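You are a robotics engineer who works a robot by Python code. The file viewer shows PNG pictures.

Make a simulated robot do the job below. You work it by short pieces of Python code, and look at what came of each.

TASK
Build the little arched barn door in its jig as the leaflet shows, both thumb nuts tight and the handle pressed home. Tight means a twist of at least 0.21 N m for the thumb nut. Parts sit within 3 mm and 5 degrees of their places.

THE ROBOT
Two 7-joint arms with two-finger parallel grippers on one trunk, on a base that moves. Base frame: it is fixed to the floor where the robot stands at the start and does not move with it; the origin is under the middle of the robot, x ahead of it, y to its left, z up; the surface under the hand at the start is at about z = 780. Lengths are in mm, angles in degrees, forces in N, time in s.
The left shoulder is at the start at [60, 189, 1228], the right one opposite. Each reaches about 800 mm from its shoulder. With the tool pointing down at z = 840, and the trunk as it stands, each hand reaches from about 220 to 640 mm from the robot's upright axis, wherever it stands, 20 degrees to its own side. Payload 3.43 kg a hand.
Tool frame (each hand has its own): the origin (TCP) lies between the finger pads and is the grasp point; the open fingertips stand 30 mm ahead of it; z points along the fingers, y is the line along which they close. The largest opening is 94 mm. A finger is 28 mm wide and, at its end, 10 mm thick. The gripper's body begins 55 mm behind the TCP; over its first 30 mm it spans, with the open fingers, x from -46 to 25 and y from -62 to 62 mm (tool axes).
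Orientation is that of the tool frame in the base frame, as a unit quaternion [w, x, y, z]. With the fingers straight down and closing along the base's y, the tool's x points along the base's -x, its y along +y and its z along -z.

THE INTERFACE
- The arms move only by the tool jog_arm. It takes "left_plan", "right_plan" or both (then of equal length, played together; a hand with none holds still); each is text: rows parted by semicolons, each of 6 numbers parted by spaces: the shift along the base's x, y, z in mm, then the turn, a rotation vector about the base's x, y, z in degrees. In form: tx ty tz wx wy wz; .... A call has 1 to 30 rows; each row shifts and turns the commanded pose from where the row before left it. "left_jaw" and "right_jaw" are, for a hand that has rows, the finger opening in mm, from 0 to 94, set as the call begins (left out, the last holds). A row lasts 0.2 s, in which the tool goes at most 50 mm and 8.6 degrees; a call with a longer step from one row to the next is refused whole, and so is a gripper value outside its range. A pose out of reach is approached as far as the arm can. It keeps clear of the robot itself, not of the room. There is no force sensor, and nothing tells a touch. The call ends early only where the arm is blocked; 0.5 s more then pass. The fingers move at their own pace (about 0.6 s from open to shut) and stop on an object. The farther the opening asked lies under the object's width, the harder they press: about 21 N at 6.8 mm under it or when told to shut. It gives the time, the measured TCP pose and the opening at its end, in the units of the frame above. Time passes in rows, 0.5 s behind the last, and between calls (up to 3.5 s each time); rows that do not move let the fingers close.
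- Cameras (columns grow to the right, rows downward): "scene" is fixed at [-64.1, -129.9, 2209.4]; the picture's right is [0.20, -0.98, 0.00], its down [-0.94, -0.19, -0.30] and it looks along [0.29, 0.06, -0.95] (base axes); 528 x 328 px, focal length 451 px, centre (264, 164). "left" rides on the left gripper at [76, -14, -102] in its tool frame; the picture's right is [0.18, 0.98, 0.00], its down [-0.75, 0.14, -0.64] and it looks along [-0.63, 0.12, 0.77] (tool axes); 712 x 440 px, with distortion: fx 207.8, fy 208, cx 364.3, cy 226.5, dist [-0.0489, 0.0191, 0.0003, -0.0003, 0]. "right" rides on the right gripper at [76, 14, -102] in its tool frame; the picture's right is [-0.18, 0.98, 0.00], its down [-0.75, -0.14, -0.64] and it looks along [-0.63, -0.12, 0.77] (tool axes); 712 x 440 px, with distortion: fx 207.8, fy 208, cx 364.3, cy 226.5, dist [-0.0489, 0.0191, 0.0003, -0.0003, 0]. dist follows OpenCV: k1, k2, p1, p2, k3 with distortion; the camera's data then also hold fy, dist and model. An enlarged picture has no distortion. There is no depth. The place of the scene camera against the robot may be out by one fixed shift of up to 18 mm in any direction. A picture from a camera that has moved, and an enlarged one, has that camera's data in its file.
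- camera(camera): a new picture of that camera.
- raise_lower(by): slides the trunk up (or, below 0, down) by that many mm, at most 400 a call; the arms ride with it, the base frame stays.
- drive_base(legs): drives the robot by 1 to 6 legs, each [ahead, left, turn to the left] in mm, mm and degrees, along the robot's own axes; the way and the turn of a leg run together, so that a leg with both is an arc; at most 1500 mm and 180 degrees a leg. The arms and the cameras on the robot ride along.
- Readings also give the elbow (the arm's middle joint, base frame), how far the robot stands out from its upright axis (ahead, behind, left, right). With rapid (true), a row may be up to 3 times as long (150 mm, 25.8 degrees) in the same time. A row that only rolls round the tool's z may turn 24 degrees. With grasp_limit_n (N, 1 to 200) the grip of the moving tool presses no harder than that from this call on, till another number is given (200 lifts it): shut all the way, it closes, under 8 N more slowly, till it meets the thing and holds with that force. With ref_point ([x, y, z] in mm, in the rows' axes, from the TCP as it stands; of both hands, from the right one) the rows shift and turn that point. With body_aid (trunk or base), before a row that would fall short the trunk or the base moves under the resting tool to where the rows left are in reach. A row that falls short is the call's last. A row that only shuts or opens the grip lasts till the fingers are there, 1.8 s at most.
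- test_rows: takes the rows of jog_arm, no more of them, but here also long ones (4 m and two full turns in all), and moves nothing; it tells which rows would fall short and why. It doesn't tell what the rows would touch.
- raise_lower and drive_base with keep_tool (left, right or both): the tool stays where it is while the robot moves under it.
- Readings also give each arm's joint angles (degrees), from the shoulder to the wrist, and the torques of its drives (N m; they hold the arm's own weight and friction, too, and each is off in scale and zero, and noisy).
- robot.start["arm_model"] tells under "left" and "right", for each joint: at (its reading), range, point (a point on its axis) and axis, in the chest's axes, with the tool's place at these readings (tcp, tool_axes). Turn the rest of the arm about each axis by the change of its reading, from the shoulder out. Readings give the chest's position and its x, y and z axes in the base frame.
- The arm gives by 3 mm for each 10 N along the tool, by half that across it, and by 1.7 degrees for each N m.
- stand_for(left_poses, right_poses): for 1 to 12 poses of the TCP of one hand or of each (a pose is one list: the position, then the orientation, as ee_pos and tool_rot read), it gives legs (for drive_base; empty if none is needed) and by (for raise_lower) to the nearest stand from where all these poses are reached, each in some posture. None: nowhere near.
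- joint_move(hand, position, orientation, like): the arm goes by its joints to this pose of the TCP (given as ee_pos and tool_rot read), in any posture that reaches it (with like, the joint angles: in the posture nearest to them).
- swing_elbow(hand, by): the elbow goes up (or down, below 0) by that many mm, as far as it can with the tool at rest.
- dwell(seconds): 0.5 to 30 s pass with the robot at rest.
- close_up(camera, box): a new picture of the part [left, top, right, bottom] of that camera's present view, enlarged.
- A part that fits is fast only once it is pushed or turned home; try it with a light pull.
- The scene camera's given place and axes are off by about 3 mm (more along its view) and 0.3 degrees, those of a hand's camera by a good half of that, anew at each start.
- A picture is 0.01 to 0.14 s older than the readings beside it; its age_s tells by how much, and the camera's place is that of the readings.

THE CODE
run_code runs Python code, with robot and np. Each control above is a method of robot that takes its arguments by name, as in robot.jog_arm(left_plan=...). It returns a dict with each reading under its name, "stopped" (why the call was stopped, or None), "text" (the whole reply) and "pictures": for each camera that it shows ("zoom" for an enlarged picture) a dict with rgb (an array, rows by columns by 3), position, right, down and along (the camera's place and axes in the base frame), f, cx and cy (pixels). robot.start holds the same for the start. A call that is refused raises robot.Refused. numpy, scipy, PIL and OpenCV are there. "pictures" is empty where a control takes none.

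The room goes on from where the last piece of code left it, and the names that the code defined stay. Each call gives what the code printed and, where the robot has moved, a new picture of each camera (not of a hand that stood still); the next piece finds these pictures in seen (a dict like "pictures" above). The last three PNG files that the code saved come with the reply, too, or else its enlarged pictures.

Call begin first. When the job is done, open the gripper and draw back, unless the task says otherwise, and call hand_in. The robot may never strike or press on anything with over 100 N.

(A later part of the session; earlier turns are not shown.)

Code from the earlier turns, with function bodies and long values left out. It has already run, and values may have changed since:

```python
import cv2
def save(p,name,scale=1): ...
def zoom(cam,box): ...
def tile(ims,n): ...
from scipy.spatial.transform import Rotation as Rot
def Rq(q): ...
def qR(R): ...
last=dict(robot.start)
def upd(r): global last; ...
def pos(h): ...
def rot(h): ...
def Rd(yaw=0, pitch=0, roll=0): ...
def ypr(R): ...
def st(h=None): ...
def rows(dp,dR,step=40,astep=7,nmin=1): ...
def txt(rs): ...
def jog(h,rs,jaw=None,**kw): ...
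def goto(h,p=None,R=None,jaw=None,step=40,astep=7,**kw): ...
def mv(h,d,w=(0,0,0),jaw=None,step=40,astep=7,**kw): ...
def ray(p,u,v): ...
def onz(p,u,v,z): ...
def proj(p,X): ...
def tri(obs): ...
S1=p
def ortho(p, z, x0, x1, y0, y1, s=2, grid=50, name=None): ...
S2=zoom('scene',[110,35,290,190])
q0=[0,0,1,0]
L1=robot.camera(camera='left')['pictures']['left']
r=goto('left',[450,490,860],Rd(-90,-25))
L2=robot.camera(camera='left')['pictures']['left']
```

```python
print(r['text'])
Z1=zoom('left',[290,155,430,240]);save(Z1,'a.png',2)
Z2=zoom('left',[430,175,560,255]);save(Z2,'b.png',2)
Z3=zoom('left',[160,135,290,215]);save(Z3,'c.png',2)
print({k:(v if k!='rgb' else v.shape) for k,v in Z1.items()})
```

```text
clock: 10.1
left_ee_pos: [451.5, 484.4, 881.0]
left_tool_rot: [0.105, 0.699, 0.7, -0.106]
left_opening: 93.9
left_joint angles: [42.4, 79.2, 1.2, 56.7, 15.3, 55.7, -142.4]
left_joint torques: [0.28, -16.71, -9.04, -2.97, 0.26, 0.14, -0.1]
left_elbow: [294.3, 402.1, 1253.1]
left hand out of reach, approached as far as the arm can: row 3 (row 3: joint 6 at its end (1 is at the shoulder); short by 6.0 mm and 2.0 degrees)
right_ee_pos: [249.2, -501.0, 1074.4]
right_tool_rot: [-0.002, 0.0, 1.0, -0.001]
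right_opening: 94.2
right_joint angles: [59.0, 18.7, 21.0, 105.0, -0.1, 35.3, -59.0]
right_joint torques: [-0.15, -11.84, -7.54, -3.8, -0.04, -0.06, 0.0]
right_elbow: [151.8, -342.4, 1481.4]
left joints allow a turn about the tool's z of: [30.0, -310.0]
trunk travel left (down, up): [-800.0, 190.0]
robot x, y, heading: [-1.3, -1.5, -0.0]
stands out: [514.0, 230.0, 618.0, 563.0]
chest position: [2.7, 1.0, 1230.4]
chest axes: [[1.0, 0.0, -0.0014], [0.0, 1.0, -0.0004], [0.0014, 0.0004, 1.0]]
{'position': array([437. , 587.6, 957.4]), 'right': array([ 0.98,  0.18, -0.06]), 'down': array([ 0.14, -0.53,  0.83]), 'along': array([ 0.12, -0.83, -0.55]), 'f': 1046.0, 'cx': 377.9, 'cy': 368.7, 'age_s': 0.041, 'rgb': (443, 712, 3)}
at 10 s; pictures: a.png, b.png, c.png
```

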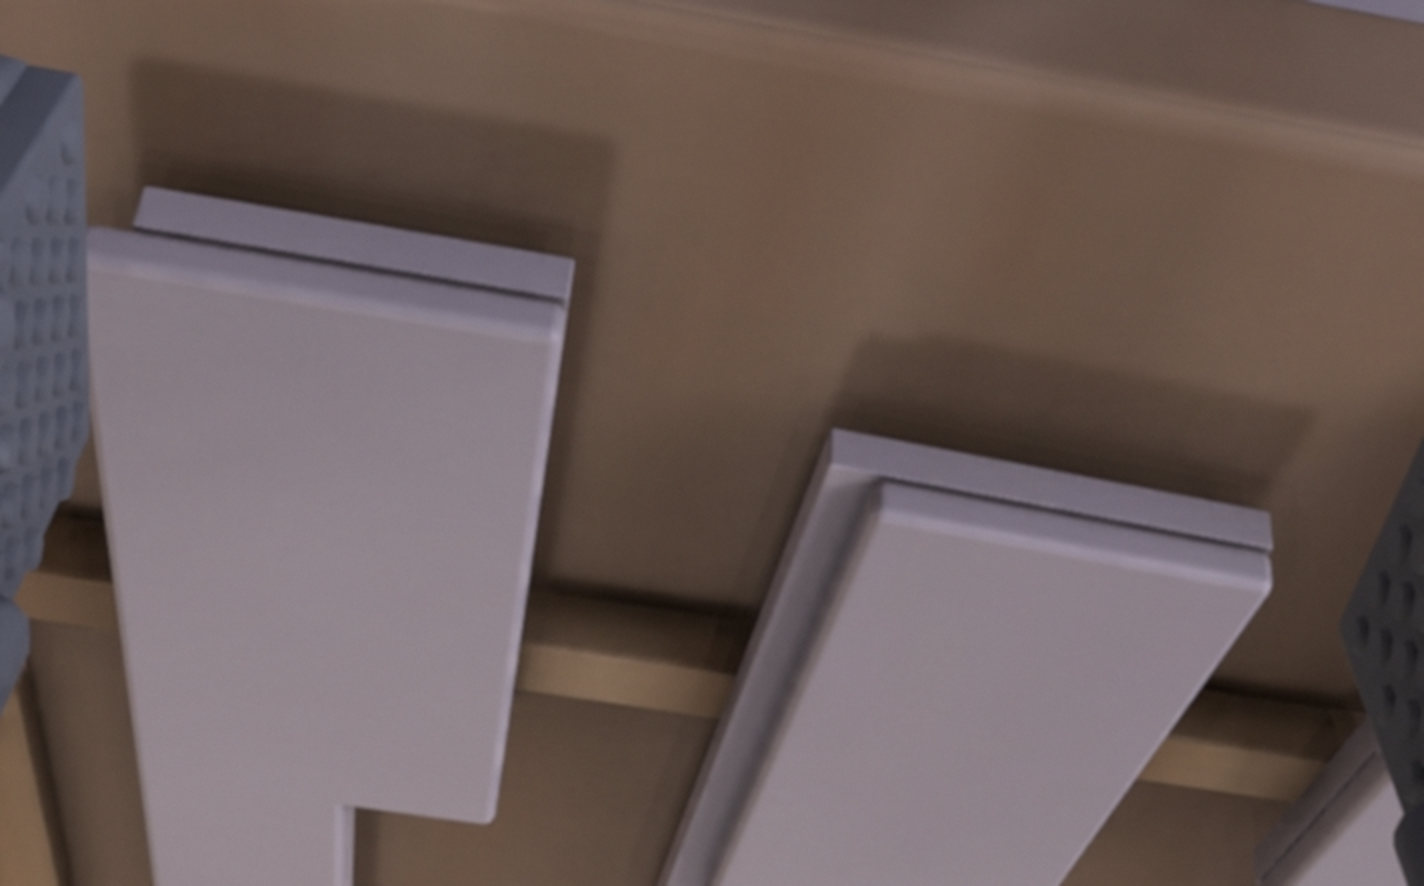

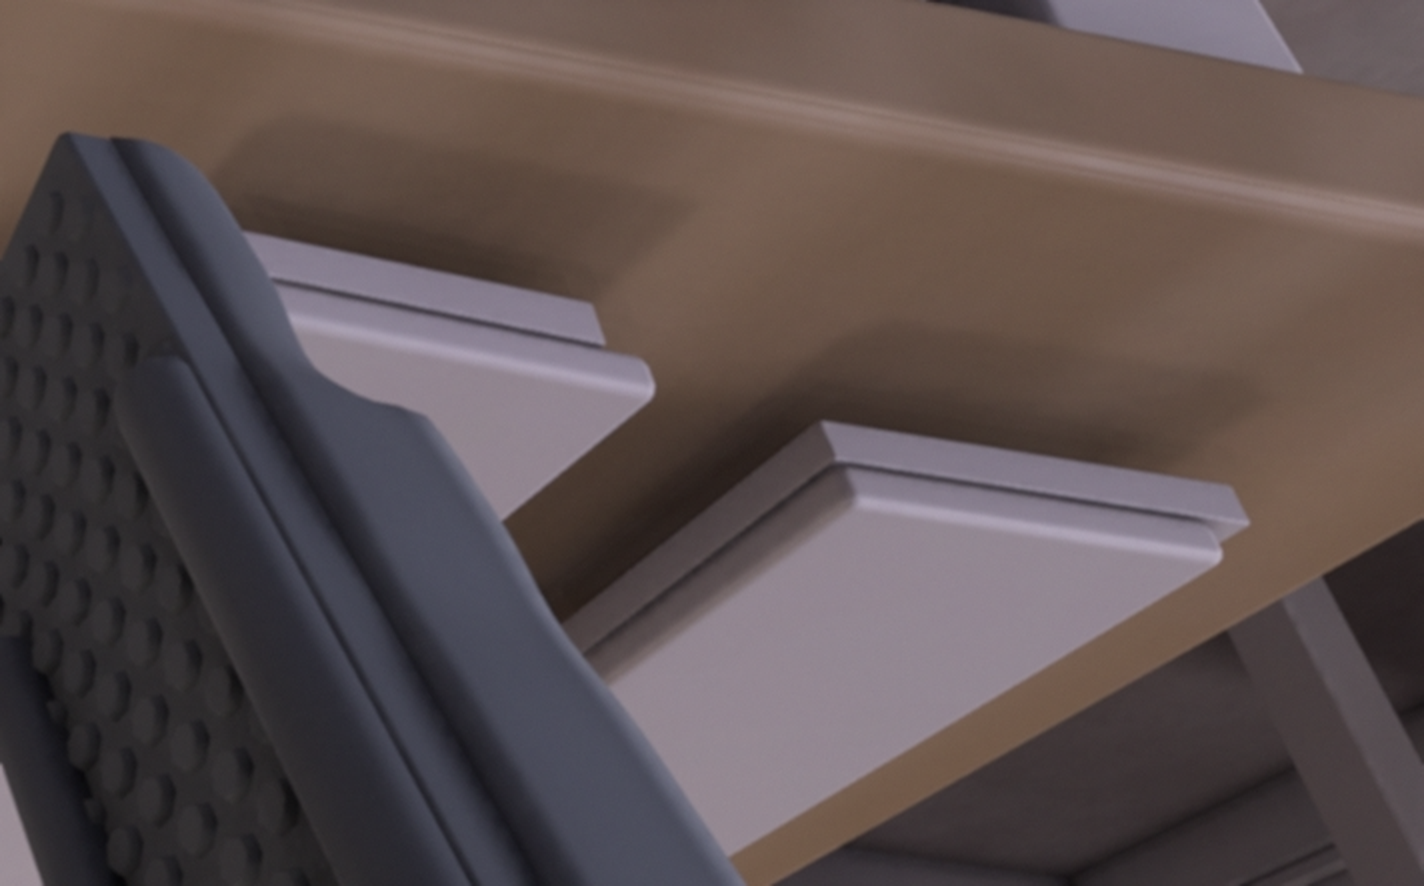

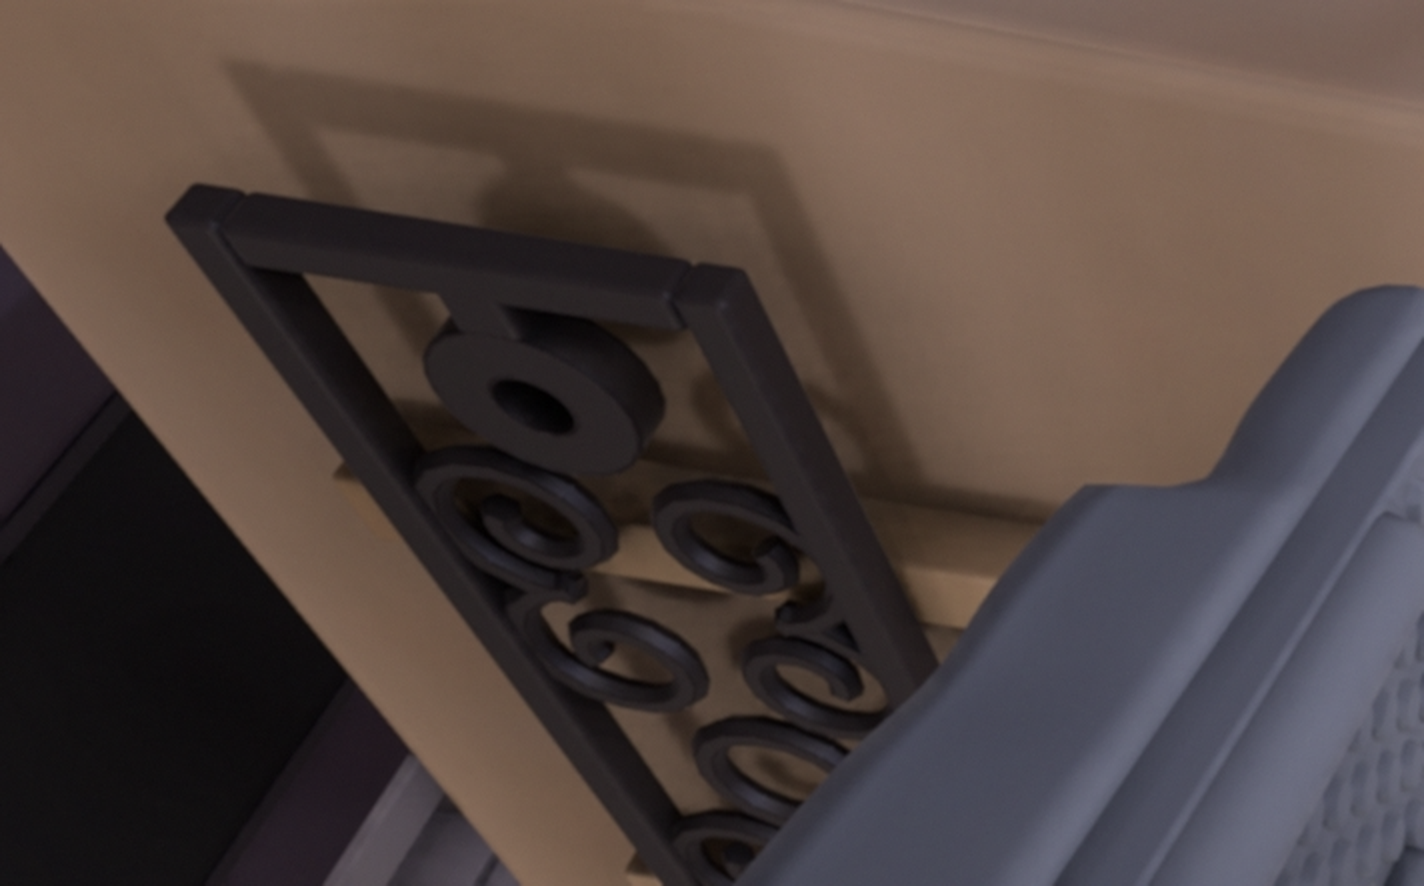

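```python
_upd0=upd
def upd(r):
    _upd0(r)
    for l in r['text'].split('\n'):
        if ':' in l and l.split(':')[0] in r and not 'reach' in l: continue
        if 'allow a turn' in l: continue
        print('  >>',l)
    return r
r=goto('left',[400,520,960],Rd(-90,0));
r=goto('left',[230,520,960],Rd(-90,-20));st('left')
L3=robot.camera(camera='left')['pictures']['left']
save(L3,'a.png',2)
```

```text
left pos [228.6 521.  959.9] ypr [-90.15 -19.96  -0.06] open 93.9 q [67.3, 49.6, 12.8, 89.6, 10.3, 47.0, -165.8] tq [-0.59, -13.38, -8.22, -2.43, 0.06, 0.4, -0.04]
at 13 s; pictures: scene, left, a.png
```

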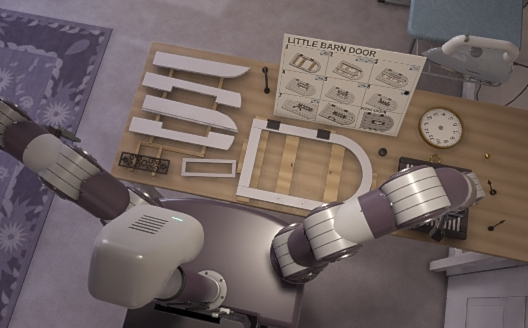

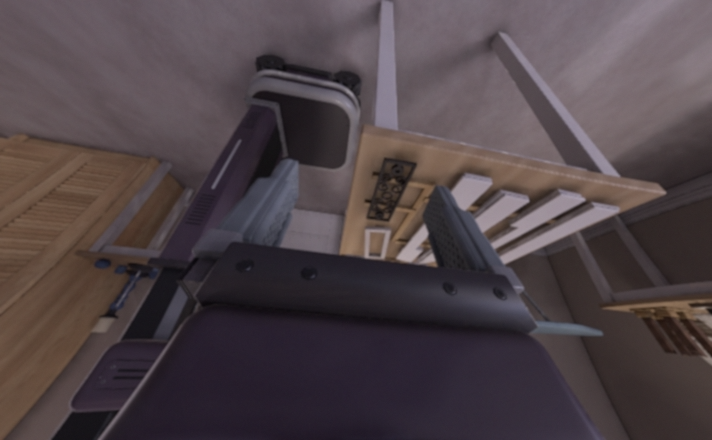

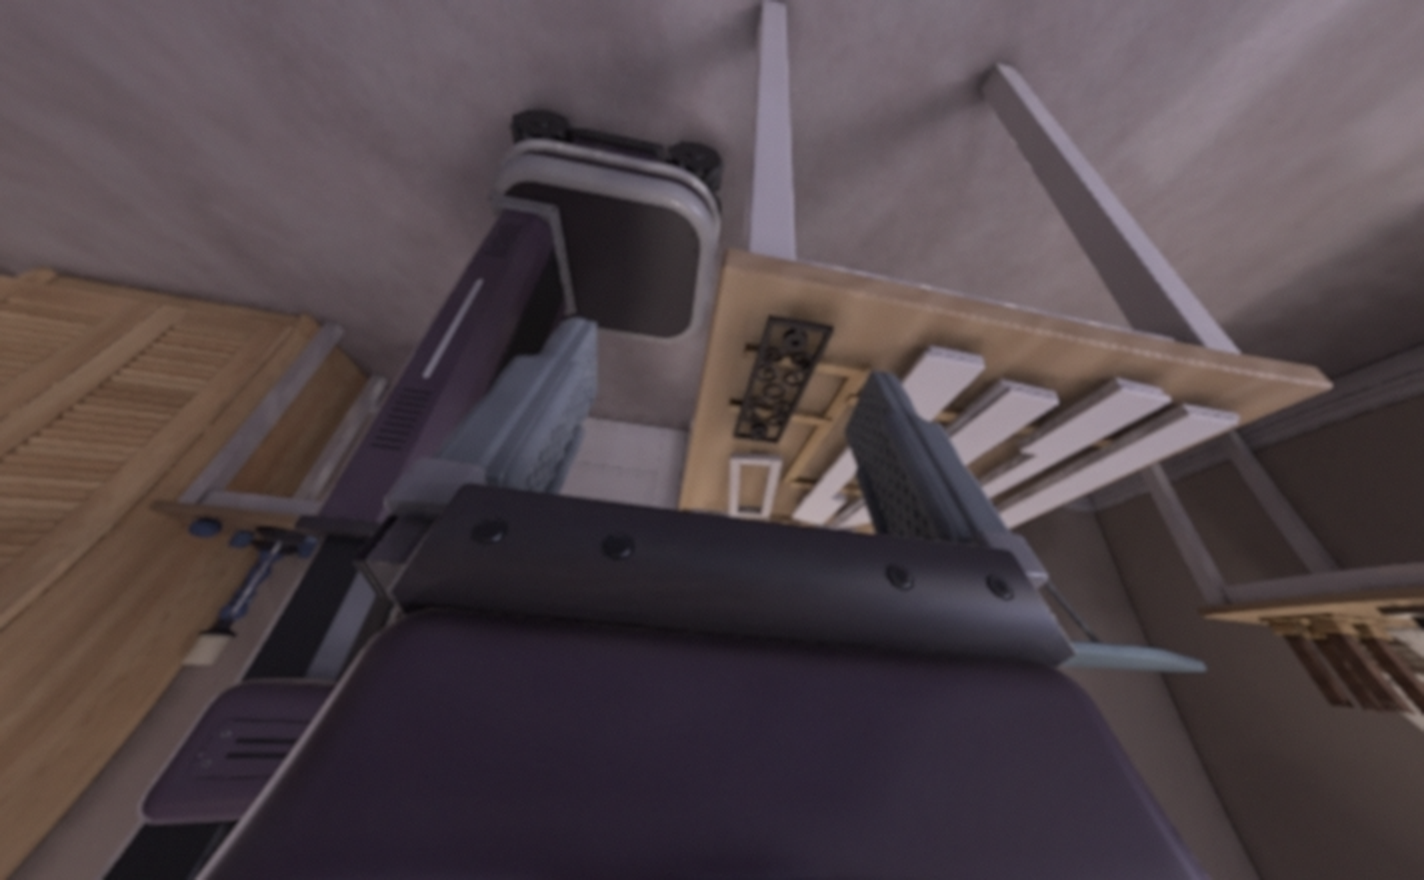

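```python
r=goto('left',[400,300,1000],Rd(-90,0));
r=upd(robot.drive_base(legs=[[85,0,0]]));print(r['text'])
def test(h,p,R):
    dR=(R*rot(h).inv()).as_rotvec(degrees=True)
    return robot.test_rows(**{h+'_plan':txt([np.r_[np.array(p)-pos(h),dR]])})['text']
for p in ([675,250,830],[660,15,840],[320,-190,825],[450,-190,825],[262,-150,830]):
    print(p,test('left',p,Rd(-90)))
```

```text
clock: 17.0
left_ee_pos: [486.8, 300.1, 999.3]
left_tool_rot: [-0.004, 0.707, 0.707, 0.0]
left_opening: 93.9
left_joint angles: [18.0, 31.4, 17.5, 109.4, -0.7, 21.6, -107.5]
left_joint torques: [0.02, -11.64, -6.88, -1.62, -0.02, -0.04, -0.11]
left_elbow: [358.5, 256.5, 1446.4]
right_ee_pos: [337.5, -501.7, 1073.6]
right_tool_rot: [-0.003, 0.0, 1.0, 0.0]
right_opening: 94.2
right_joint angles: [58.9, 18.8, 21.0, 104.9, -0.2, 35.3, -58.8]
right_joint torques: [0.5, -12.94, -7.71, -3.57, -0.02, 0.05, -0.04]
right_elbow: [236.0, -344.8, 1477.3]
trunk travel left (down, up): [-803.0, 187.0]
robot x, y, heading: [85.1, -1.5, 0.0]
stands out: [465.0, 231.0, 403.0, 564.0]
chest position: [89.2, -0.5, 1230.4]
chest axes: [[1.0, 0.0, -0.0034], [0.0, 1.0, 0.0006], [0.0034, -0.0006, 1.0]]
[675, 250, 830] every row is in reach
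[660, 15, 840] every row is in reach
[320, -190, 825] every row is in reach
[450, -190, 825] every row is in reach
[262, -150, 830] left hand would fall short: row 1 (row 1: the arm would meet the robot's body; short by 54.0 mm and 0.0 degrees; no clear posture reaches the last pose from here; it does with the base -71.0 mm ahead and 71.0 to the left; it does with the tool turned by [0.0, 15.0, 0.0] degrees about the base axes; with body_aid the robot looks for a place from which the rows are in reach)
at 17 s; pictures: scene, right, left
```

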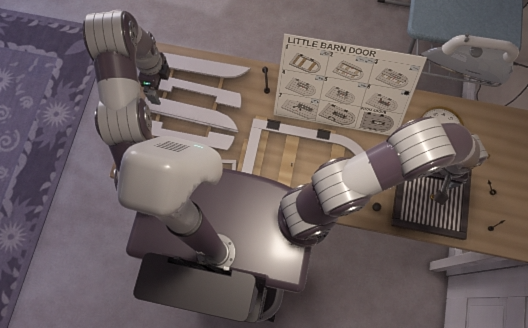

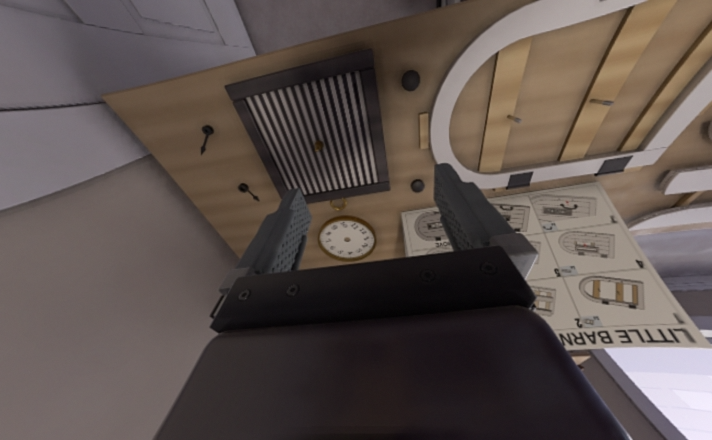

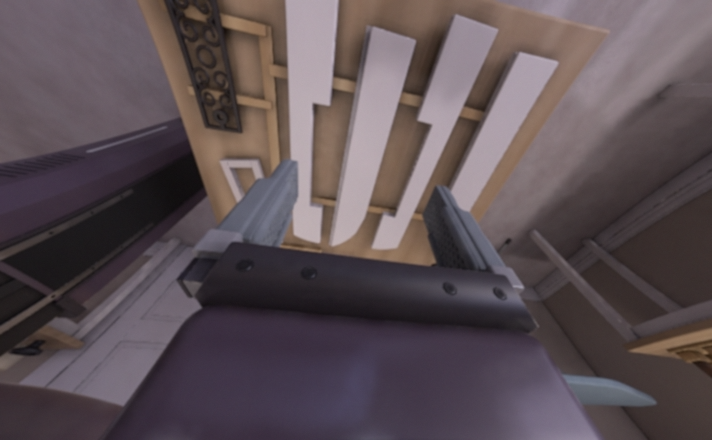

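```python
sc=seen['scene'];rc=seen['right']
print(tri([(sc,284,33),(rc,708,343)]))
print(tri([(sc,398,136),(rc,401,212)]))
print(tri([(sc,277,119),(rc,598,182)]))
r=goto('right',[300,-560,1075])
r=goto('left',[470,-60,980],Rd(-45));st('left')
```

```text
(array([ 701.11,  -31.61, 1040.77]), [3.42, 3.42])
(array([ 549.09, -458.97,  794.82]), [4.24, 4.24])
(array([532.49, -54.21, 802.35]), [3.82, 3.82])
left pos [468.5 -58.3 980.4] ypr [-45.39   0.13   0.32] open 93.9 q [-37.3, 39.7, 16.5, 96.9, -0.6, 26.9, -7.5] tq [0.18, -13.02, -8.0, -2.22, 0.12, -0.12, -0.11]
at 21 s; pictures: scene, right, left
```

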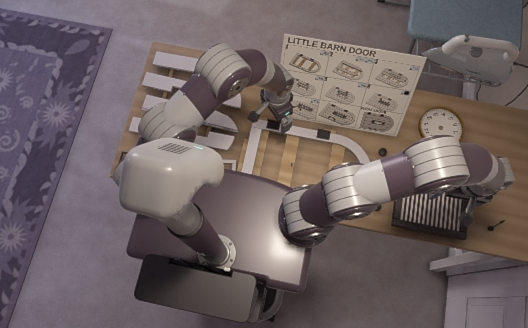

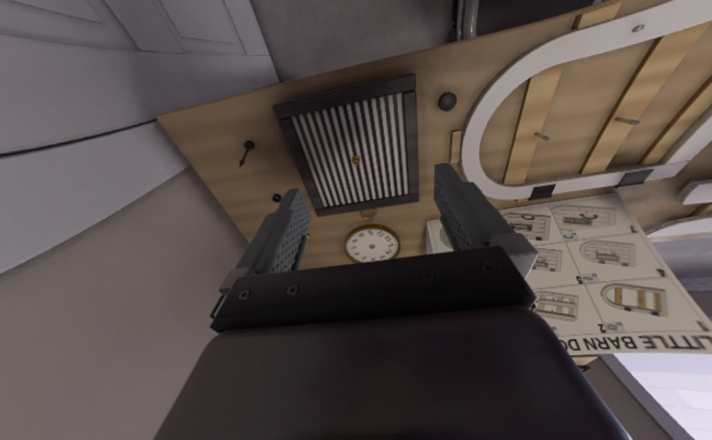

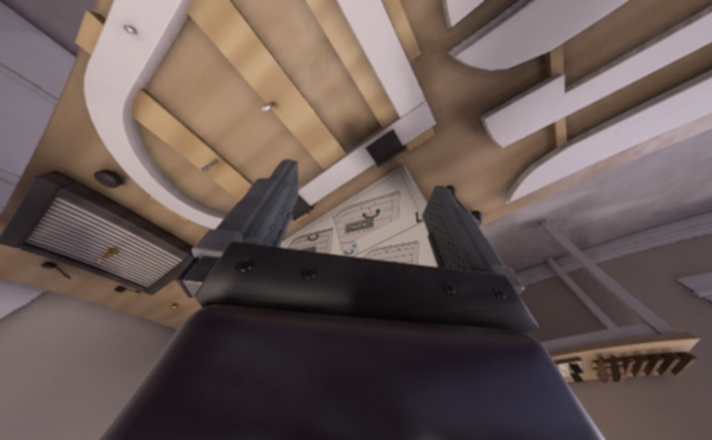

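```python
def look(cam,X,base=None,w=119):
    if base is None: base=robot.camera(camera=cam)['pictures'][cam]
    H,W=base['rgb'].shape[:2]
    if (np.array(X)-base['position'])@base['along']<20: return None
    u,v=proj(base,X)[0]
    if not(3<u<W-3 and 3<v<H-3): return None
    h=w*H/W
    l=min(max(u-w/2,0),W-w);t=min(max(v-h/2,0),H-h)
    p=zoom(cam,[int(l),int(t),int(l+w),int(t+h)])
    if cam!='scene': p['tp']=pos(cam).copy();p['tR']=rot(cam)
    p['cam']=cam
    return p
FE={'s1':[378,-131,812],'s2':[378,-260,812],'p1':[262,-110,803],'p2':[262,-190,803],'h1':[490,-67,800],'h2':[490,-194,800],'c1':[484,-9,800],'c2':[277,-9,800]}
views=[]
def survey(cam,F,store):
    base=robot.camera(camera=cam)['pictures'][cam]
    d={'base':base}
    for k,X in F.items():
        p=look(cam,X,base)
        if p is not None: d[k]=p
    store.append(d);return d
for P,yaw in (([400,-60,900],-90),([330,-60,900],-90),([430,-150,900],0),([390,-180,900],90),([340,-150,900],90),([360,-130,900],-179)):
    if yaw==-179:
        goto('left',None,Rd(0));goto('left',None,Rd(-90))
    r=goto('left',P,Rd(yaw));st('left')
    survey('left',FE,views)
def crops(views,F,keys,half=15,s=7,fix=lambda p:p):
    out=[]
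    for k in keys:
        X=F[k]
        for d in views:
            if k in d:
                im=ortho(fix(d[k]),X[2],X[0]-half,X[0]+half,X[1]-half,X[1]+half,s,0)[:int(2*half*s),:int(2*half*s)].copy()
            else: im=np.zeros((int(2*half*s),int(2*half*s),3),np.uint8)
            c=int(half*s);cv2.drawMarker(im,(c,c),(0,255,0),0,6,1);cv2.putText(im,k,(2,12),0,.45,(255,255,0),1)
            out.append(im)
    return tile(out,len(views))
save(crops(views,FE,['s1','s2','p1','p2']),'a.png');save(crops(views,FE,['h1','h2','c1','c2']),'b.png')
```

```text
left pos [399.7 -61.2 900.5] ypr [-89.84  -0.24  -0.24] open 93.9 q [-44.1, 44.7, 25.0, 99.8, 2.0, 10.3, -47.6] tq [0.53, -12.87, -7.1, -0.54, 0.11, 0.02, -0.09]
left pos [332.5 -60.4 899.4] ypr [-89.51   0.16  -0.32] open 93.9 q [-52.9, 40.5, 29.3, 107.8, 2.3, 2.6, -39.0] tq [0.16, -11.73, -6.3, -0.48, 0.0, 0.0, -0.01]
left pos [ 429.1 -149.8  900.5] ypr [-0.12 -0.23  0.23] open 93.9 q [-50.0, 55.6, 16.6, 82.6, -0.4, 25.3, 50.2] tq [0.06, -14.11, -8.16, -2.02, 0.09, -0.16, -0.08]
left pos [ 390.2 -178.6  899.2] ypr [90.16  0.16  0.  ] open 93.9 q [-56.2, 55.3, 17.7, 81.7, -0.1, 25.2, 146.4] tq [0.0, -14.19, -8.35, -2.04, 0.0, -0.04, -0.04]
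left pos [ 340.1 -150.   900.3] ypr [90.    0.08 -0.08] open 93.9 q [-60.0, 47.8, 23.3, 92.5, -0.3, 16.2, 150.3] tq [0.38, -12.8, -7.65, -1.74, 0.12, 0.02, -0.09]
left pos [ 359.9 -129.8  901.4] ypr [-178.85   -0.69   -0.01] open 93.9 q [-55.7, 47.0, 24.3, 93.2, 2.1, 15.7, -125.2] tq [-0.47, -13.22, -7.32, -1.17, -0.08, 0.0, -0.02]
at 39 s; pictures: scene, left, a.png, b.png
```

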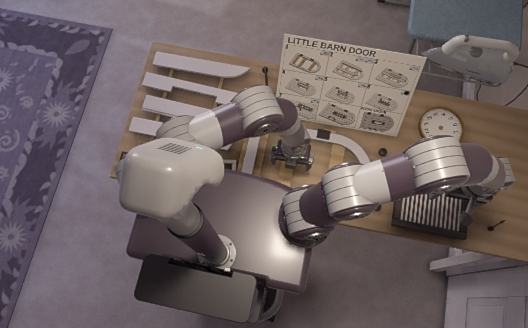

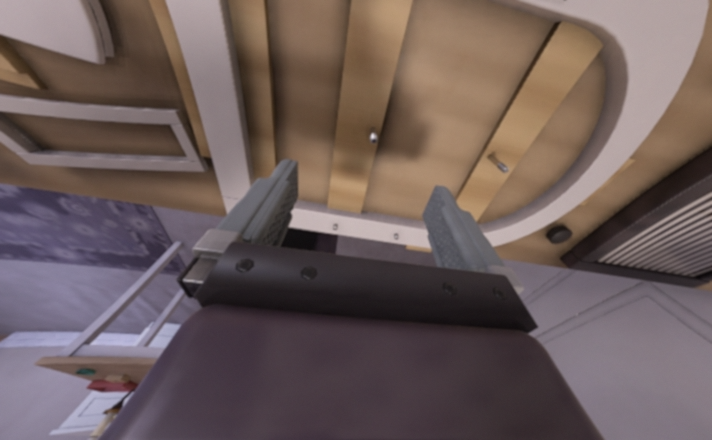

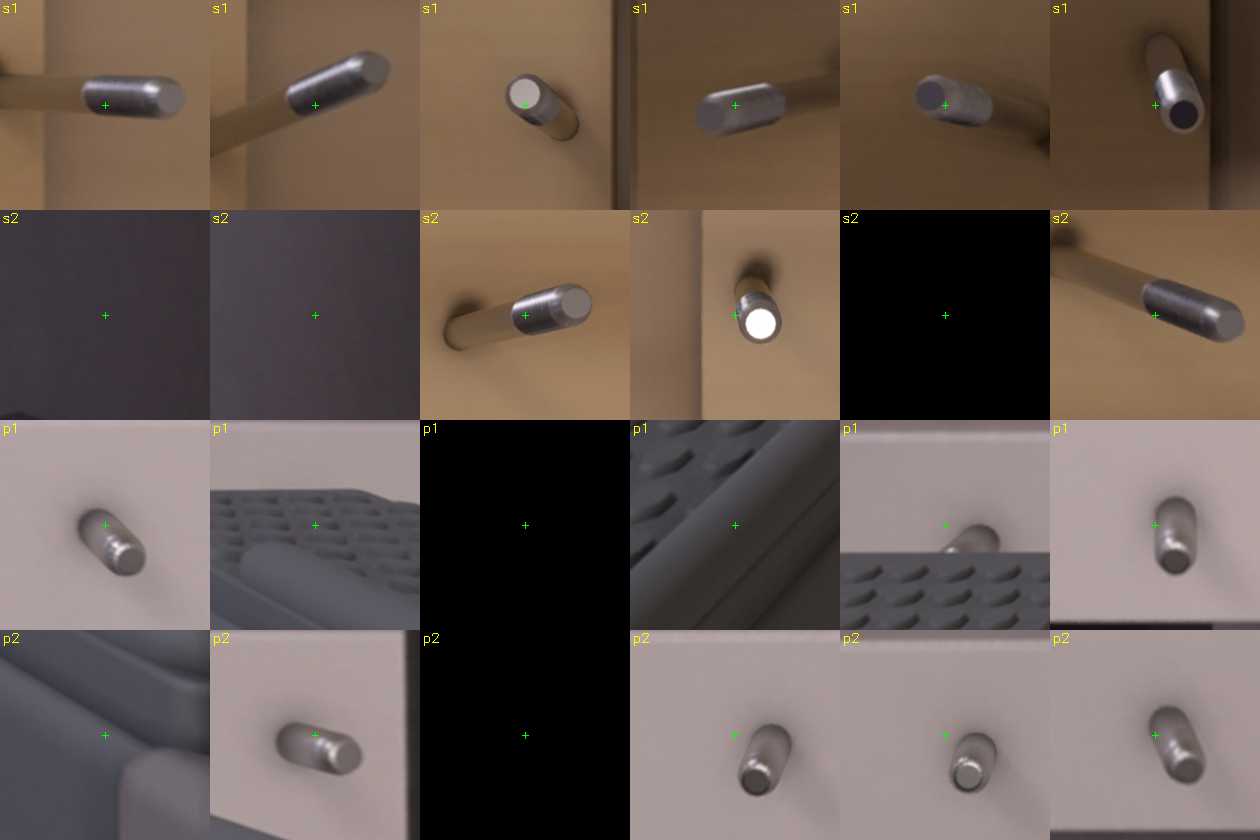

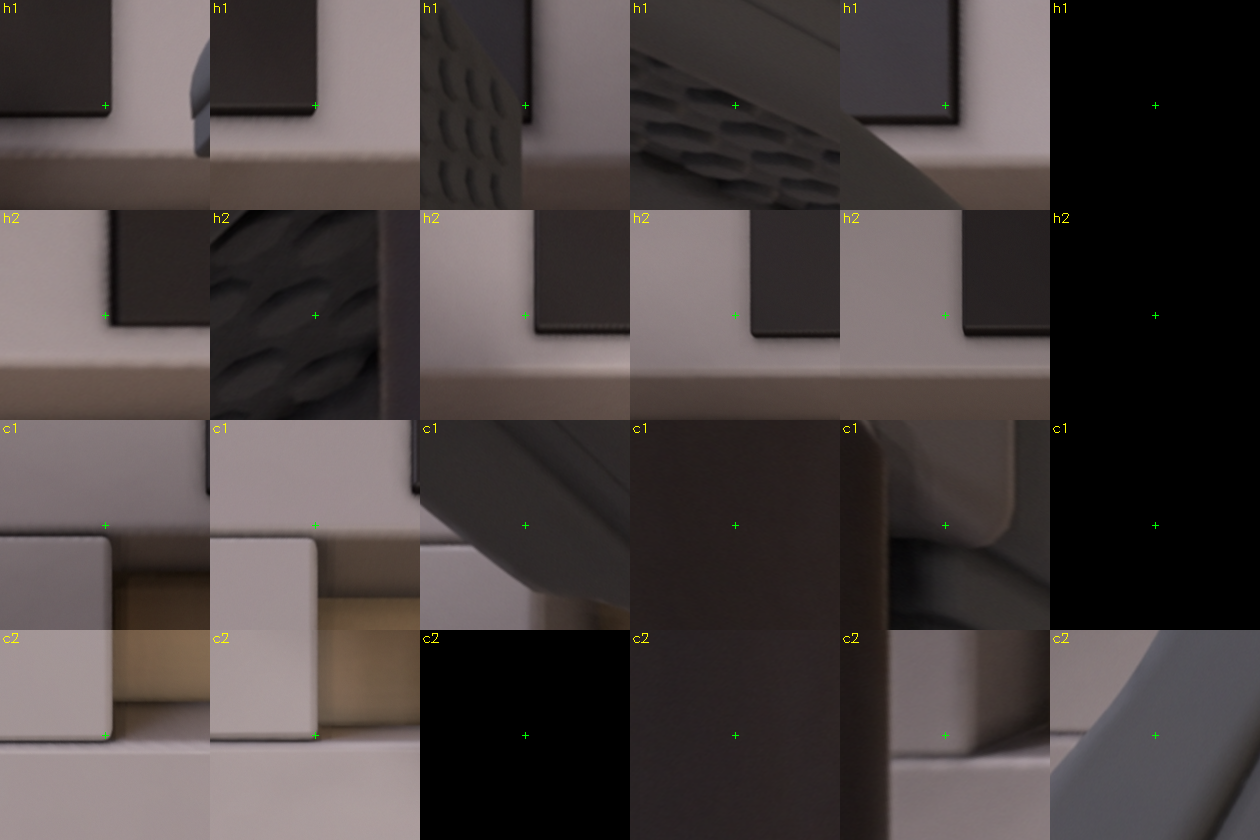

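```python
from scipy.optimize import least_squares
def clk(views,F,keys,k,vi,px,py,half=15,s=7,fix=lambda p:p):
    n=int(2*half*s);X=F[k];row=keys.index(k)
    P=[X[0]+half-(py-row*n)/s,X[1]+half-(px-vi*n)/s,X[2]]
    u,v=proj(fix(views[vi][k]),P)[0];return (views[vi][k],u,v)
OB={}
ka=['s1','s2','p1','p2'];kb=['h1','h2','c1','c2']
for k,l in {'s1':[(0,170,98),(1,374,68),(2,524,93),(3,711,118),(4,930,95),(5,1184,115)],'s2':[(2,575,303),(3,760,323),(5,1229,325)],'p1':[(0,129,560),(5,1175,561)],'p2':[(1,346,756),(3,756,779),(4,968,776),(5,1187,768)]}.items():
    OB[k]=[clk(views,FE,ka,k,*a) for a in l]
for k,l in {'h1':[(0,111,115),(1,317,114),(2,531,123),(4,959,123)],'h2':[(0,109,325),(2,534,333),(3,751,336),(4,963,336)],'c1':[(0,112,536),(1,318,538)],'c2':[(0,112,741),(1,318,740),(4,975,755)]}.items():
    OB[k]=[clk(views,FE,kb,k,*a) for a in l]
for k in OB: print(k,*tri(OB[k]))
HE={'left':np.zeros(6),'right':np.zeros(6)}
def fixp(p,e=None):
    if p.get('cam','scene')=='scene' or 'tR' not in p: return p
    if e is None: e=HE[p['cam']]
    q=dict(p);T=p['tR']
    D=Rot.from_rotvec(T.apply(e[3:]),degrees=True)
    q['position']=p['position']+T.apply(e[:3])
    for a in('right','down','along'): q[a]=D.apply(p[a])
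    return q
def BA(OB,cam='left',sig=0.3):
    ks=list(OB)
    X0=np.concatenate([tri(OB[k])[0] for k in ks])
    def res(x):
        e=x[:6];o=[e[:3]/1.5,e[3:]/0.2]
        for i,k in enumerate(ks):
            X=x[6+3*i:9+3*i]
            for p,u,v in OB[k]:
                q=fixp(p,e if p['cam']==cam else None)
                o.append((proj(q,X)[0]-[u,v])*((X-q['position'])@q['along'])/q['f']/sig)
        return np.concatenate(o)
    s=least_squares(res,np.r_[np.zeros(6),X0])
    C=np.linalg.inv(s.jac.T@s.jac);sd=np.sqrt(np.diag(C))
    print('e',s.x[:6],'sd',sd[:6],'rms',np.sqrt(np.mean(s.fun[6:]**2))*sig)
    for i,k in enumerate(ks): print(k,s.x[6+3*i:9+3*i],sd[6+3*i:9+3*i],tri([(fixp(p,s.x[:6] if p['cam']==cam else None),u,v) for p,u,v in OB[k]])[1])
    return s.x[:6],{k:s.x[6+3*i:9+3*i] for i,k in enumerate(ks)}
e,PT=BA(OB)
```

```text
s1 [ 378.84 -133.15  820.59] [0.49, 1.64, 0.86, 1.42, 0.58, 1.12]
s2 [ 378.62 -263.22  820.33] [0.48, 0.52, 0.73]
p1 [ 257.6  -112.85  803.89] [0.02, 0.02]
p2 [ 258.12 -193.67  804.73] [1.4, 0.88, 1.02, 0.61]
h1 [488.52 -67.74 799.27] [0.5, 0.71, 0.62, 0.63]
h2 [ 488.42 -195.87  798.36] [0.88, 0.34, 0.7, 0.51]
c1 [482.71  -9.8  799.36] [0.29, 0.29]
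c2 [274.38 -10.21 796.95] [0.19, 1.29, 1.35]
e [-0.14 -0.94 -0.19 -0.11 -0.13  0.19] sd [0.37 0.33 1.49 0.07 0.1  0.07] rms 0.19594991261136516
s1 [ 378.82 -133.18  821.72] [0.12 0.14 1.54] [0.54, 0.47, 0.21, 0.27, 0.24, 0.2]
s2 [ 378.51 -262.53  821.6 ] [0.2  0.29 1.61] [0.1, 0.25, 0.25]
p1 [ 257.84 -111.82  805.67] [0.49 0.31 1.66] [0.22, 0.22]
p2 [ 258.13 -192.69  805.69] [0.25 0.22 1.57] [0.24, 0.09, 0.24, 0.04]
h1 [488.3  -68.83 800.34] [0.25 0.22 1.56] [0.39, 0.18, 0.25, 0.18]
h2 [ 487.67 -196.22  800.31] [0.25 0.21 1.58] [0.08, 0.26, 0.2, 0.29]
c1 [481.87 -10.78 800.25] [0.92 0.32 2.03] [0.16, 0.16]
c2 [274.97 -10.28 798.81] [0.25 0.23 1.59] [0.14, 0.44, 0.34]
at 39 s; pictures: none, as the robot has not moved
```

```python
HE['left']=e
FP={'A1':[388,425,804],'A2':[438,425,804],'B1':[476,404,804],'B2':[526,403,804],'C1':[560,429,804],'C2':[611,427,804],'D1':[646,415,804],'D2':[696,415,804]}
FQ={'A3':[386,86,804],'A4':[437,73,804],'B3':[462,70,804],'B4':[515,155,804],'C3':[544,77,804],'C4':[595,89,804],'D3':[646,165,804],'D4':[698,80,804]}
goto('left',[400,-50,950],Rd(-90))
v1=[];v2=[]
for P in ([450,45,910],[560,45,910],[640,70,910]):
    goto('left',P,Rd(-90));survey('left',FQ,v2)
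for P in ([640,370,910],[560,370,910],[450,370,910]):
    goto('left',P,Rd(-90));survey('left',FP,v1)
st('left')
def crops2(views,F,keys,**k):
    return np.hstack([crops(views,F,keys[:4],fix=fixp,**k),crops(views,F,keys[4:],fix=fixp,**k)])
save(crops2(v1,FP,list(FP)),'a.png');save(crops2(v2,FQ,list(FQ)),'b.png')
```

```text
left pos [451.  370.6 910.8] ypr [-90.16   0.08  -0.08] open 93.9 q [30.9, 42.2, 27.6, 98.8, -0.5, 11.3, -120.5] tq [-0.38, -12.12, -7.39, -1.41, -0.07, 0.02, -0.07]
at 50 s; pictures: scene, left, a.png, b.png
```

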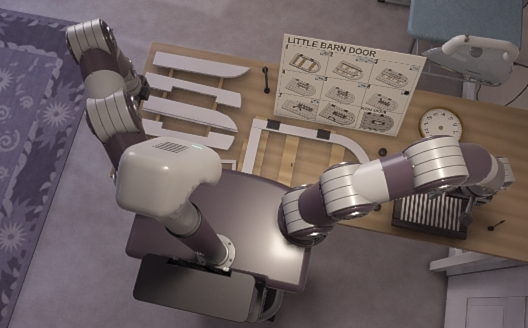

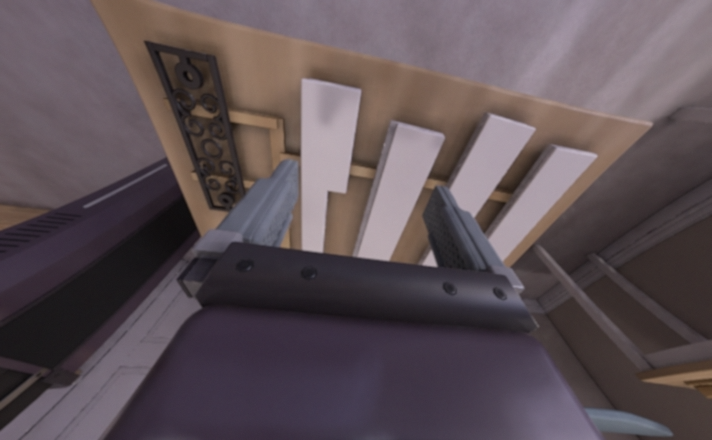

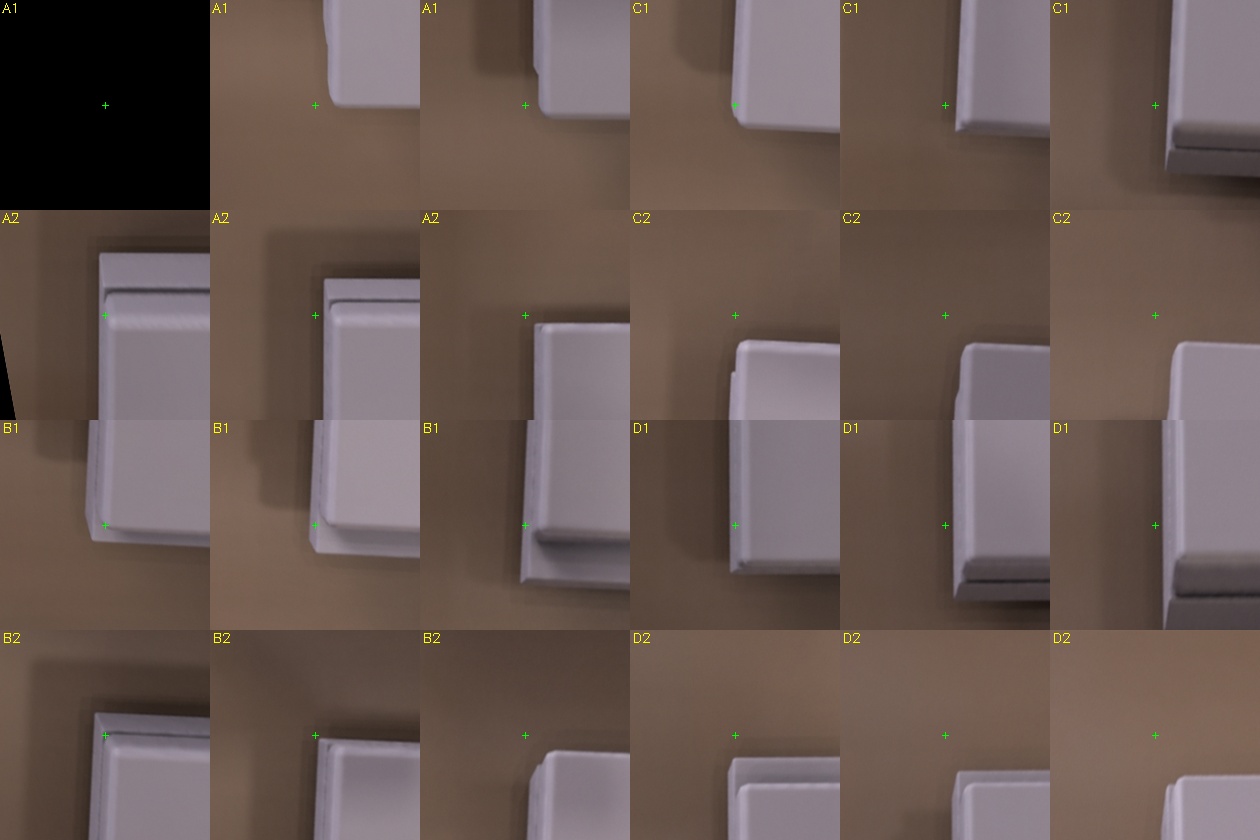

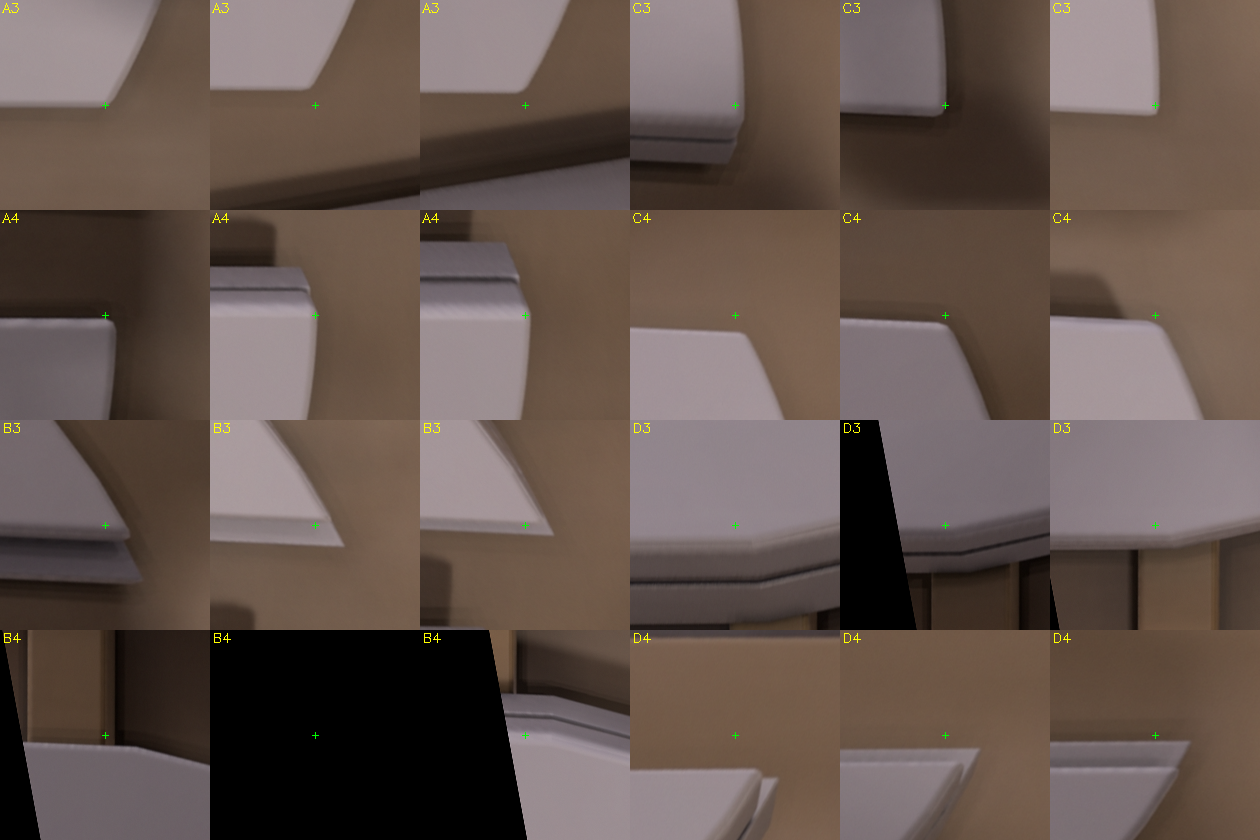

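```python
def multi(views,F,keys,k,pts):
    i=keys.index(k);ks=keys[:4] if i<4 else keys[4:];off=0 if i<4 else 210*len(views)
    o=[]
    for px,py in pts:
        vi=int((px-off)//210);o.append(clk(views,F,ks,k,vi,px-off,py,fix=fixp))
    return [(fixp(p),u,v) for p,u,v in o]
PL={}
for n,k,pts in [('A1','A1',[(331,106),(540,117)]),('A2','A2',[(108,322),(332,318),(538,324)]),('A2b','A2',[(100,254),(324,279)]),('B1','B1',[(101,527),(325,524),(536,534)]),('B1l','B1',[(92,540),(316,552),(521,580)]),('B2','B2',[(110,752),(332,749),(545,751)]),('B2b','B2',[(95,713),(320,739)]),('C1','C1',[(737,127),(962,128),(1176,125)]),('C1b','C1',[(956,131),(1166,169)]),('C2','C2',[(738,340),(963,343),(1176,341)]),('D1','D1',[(738,561),(965,558),(1176,554)]),('D1b','D1',[(730,572),(954,597)]),('D2','D2',[(738,784),(964,783),(1176,776)]),('D2l','D2',[(733,758),(958,771),(1167,785)])]:
    PL[n],r_=tri(multi(v1,FP,list(FP),k,pts));print(n,PL[n],r_)
for n,k,pts in [('A3','A3',[(109,106),(310,89),(523,92)]),('A4','A4',[(115,319),(317,314),(529,316)]),('B3','B3',[(131,538),(328,518),(537,520)]),('B3l','B3',[(143,580),(344,546),(554,535)]),('C3','C3',[(744,119),(945,114),(1158,114)]),('C4','C4',[(747,333),(947,323),(1160,323)]),('D4','D4',[(760,770),(963,762),(1178,767)]),('D4l','D4',[(778,778),(979,748),(1190,741)])]:
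    PL[n],r_=tri(multi(v2,FQ,list(FQ),k,pts));print(n,PL[n],r_)
for d in v1+v2: 
    k=[k for k in d if k!='base'][0];print(d[k]['tp'],ypr(d[k]['tR']),d[k]['position'],d[k]['tR'].inv().apply(d[k]['position']-d[k]['tp']),d[k]['age_s'])
```

```text
A1 [385.61 422.46 801.05] [0.05, 0.05]
A2 [436.91 423.39 803.56] [1.19, 0.95, 0.35]
A2b [438.57 423.82 794.42] [1.04, 1.04]
B1 [475.19 402.96 802.84] [1.43, 0.84, 0.82]
B1l [469.41 403.49 797.39] [1.18, 1.02, 0.32]
B2 [523.74 401.04 804.19] [1.28, 0.51, 0.86]
B2b [524.63 401.41 794.11] [1.1, 1.1]
C1 [556.83 427.13 804.39] [1.62, 0.53, 1.1]
C1b [557.01 426.49 792.93] [0.06, 0.06]
C2 [607.27 424.99 803.81] [1.57, 0.59, 1.01]
D1 [640.76 413.07 805.03] [1.64, 0.74, 0.9]
D1b [640.1  413.32 794.19] [1.02, 1.02]
D2 [688.61 413.11 805.02] [1.59, 0.67, 0.94]
D2l [694.26 413.22 799.4 ] [1.4, 0.75, 0.66]
A3 [385.48  85.6  801.35] [0.67, 0.89, 0.41]
A4 [436.49  72.07 803.38] [0.64, 0.54, 0.23]
B3 [460.77  66.59 800.68] [1.19, 1.05, 0.74]
B3l [455.1   63.07 796.35] [0.66, 0.95, 0.41]
C3 [542.49  76.2  803.08] [0.69, 0.64, 0.15]
C4 [593.85  87.76 802.32] [0.79, 0.8, 0.24]
D4 [693.79  76.78 803.69] [0.55, 0.8, 0.29]
D4l [699.53  73.13 798.18] [0.75, 1.01, 0.34]
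[638.9 367.7 910.3] [-90.     0.08   0.41] [ 622.5  444.8 1011.5] [  77.24  -15.68 -101.2 ] 0.035
[558.8 369.5 909. ] [-89.6    0.08   0.08] [ 544.   444.2 1010.4] [  74.95  -14.13 -101.31] 0.035
[451.  370.6 910.8] [-90.16   0.08  -0.08] [ 436.1  446.2 1012.5] [  75.7   -15.26 -101.57] 0.05
[449.1  45.6 908.2] [-90.    -0.24  -0.41] [ 435.2  122.2 1011.2] [  76.16  -14.63 -103.22] 0.022
[561.7  44.6 913.1] [-90.     0.    -0.32] [ 547.6  121.8 1015.5] [  77.2   -14.68 -102.32] 0.038
[639.8  71.5 911.1] [-90.16  -0.24   0.41] [ 624.5  147.1 1012.5] [  75.13  -14.79 -101.83] 0.037
at 50 s; pictures: none, as the robot has not moved
```

```python
r=robot.camera(camera='left');print(r.keys());print(r['text'])
def show(t): 
    p=robot.camera(camera='left')['pictures']['left'];print(t,last['clock'],pos('left'),ypr(rot('left')),p['position'],np.array(last['chest position']))
show('rest')
upd(robot.dwell(seconds=1));show('dwell')
mv('left',[60,0,0]);show('moved')
for i in range(4):
    upd(robot.dwell(seconds=.5));show('dwell')
```

```text
dict_keys(['stopped', 'text', 'taken', 'pictures'])
taken
rest 49.5 [451.  370.6 910.8] [-90.16   0.08  -0.08] [ 436.1  446.2 1012.5] [  86.2   -0.5 1233.8]
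dwell 50.5 [451.2 370.8 910.8] [-90.16   0.08  -0.08] [ 436.4  446.4 1012.6] [  86.    -0.3 1233.8]
moved 51.4 [514.  371.8 908.3] [-90.16   0.24  -0.24] [ 498.6  447.3 1012. ] [  87.1   -0.2 1227.7]
dwell 51.9 [513.8 371.8 908.2] [-90.16   0.16  -0.16] [ 498.1  447.4 1011.8] [  86.9   -0.2 1227.7]
dwell 52.4 [513.6 371.9 908.2] [-90.16   0.16  -0.16] [ 498.9  448.7 1011.7] [  86.7   -0.2 1227.7]
dwell 52.9 [512.1 372.2 908.4] [-90.16   0.16  -0.16] [ 498.8  448.7 1011.7] [  86.6   -0.2 1227.7]
dwell 53.4 [512.  372.2 908.5] [-90.08   0.16  -0.16] [ 498.6  448.7 1011.9] [  86.6   -0.2 1227.7]
at 53 s; pictures: scene, left
```

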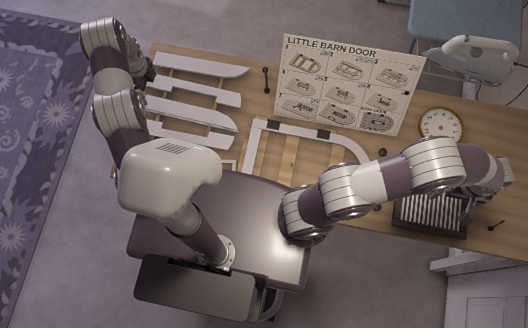

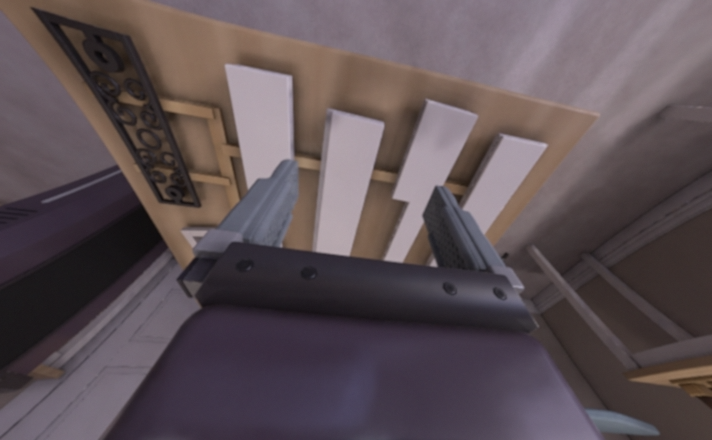

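```python
def survey(cam,F,store,dw=0.6):
    if dw: upd(robot.dwell(seconds=dw))
    base=robot.camera(camera=cam)['pictures'][cam]
    base['cam']=cam;base['tp']=pos(cam).copy();base['tR']=rot(cam)
    d={'base':base}
    for k,X in F.items():
        p=look(cam,X,base)
        if p is not None: d[k]=p
    store.append(d);return d
# camera in tool frame (nominal + correction)
CT={'left':dict(position=np.array([76.,-14,-102])),'right':dict(position=np.array([76.,14,-102]))}
for h in CT:
    p=robot.start['pictures'][h];T=Rq(robot.start[h+'_tool_rot'])
    print(h,T.inv().apply(p['position']-np.array(robot.start[h+'_ee_pos'])),[np.round(T.inv().apply(p[a]),4).tolist() for a in('right','down','along')])
np.set_printoptions(precision=3)
acc=[]
for d in views+v1+v2:
    p=[d[k] for k in d if k!='base'][0]
    acc.append(np.r_[p['tR'].inv().apply(p['position']-p['tp']),p['tR'].inv().apply(p['right']),p['tR'].inv().apply(p['along'])])
print(np.mean(acc,0));print(np.std(acc,0));np.set_printoptions(precision=2)
F1=zoom('left',[230,135,349,208]);F2=zoom('left',[380,165,499,238]);save(np.vstack([F1['rgb'][:430],F2['rgb'][:430]]),'a.png',1.5)
print(F1['f'],F1['cx'],F1['cy'],F2['f'],F2['cx'],F2['cy'])
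```

```text
left [  77.    -14.9  -102.15] [[0.1846, 0.9828, 0.0006], [-0.7527, 0.1417, -0.643], [-0.632, 0.1182, 0.7658]]
right [  76.21   13.7  -101.52] [[-0.1853, 0.9827, -0.0], [-0.7523, -0.1419, -0.6433], [-0.6323, -0.1192, 0.7656]]
[  76.285  -14.54  -102.053    0.184    0.983    0.      -0.631    0.118    0.767]
[1.013 0.629 0.59  0.001 0.    0.001 0.001 0.001 0.001]
1211.5 801.4 548.3 1212.6 -91.6 370.3
at 53 s; pictures: a.png
```

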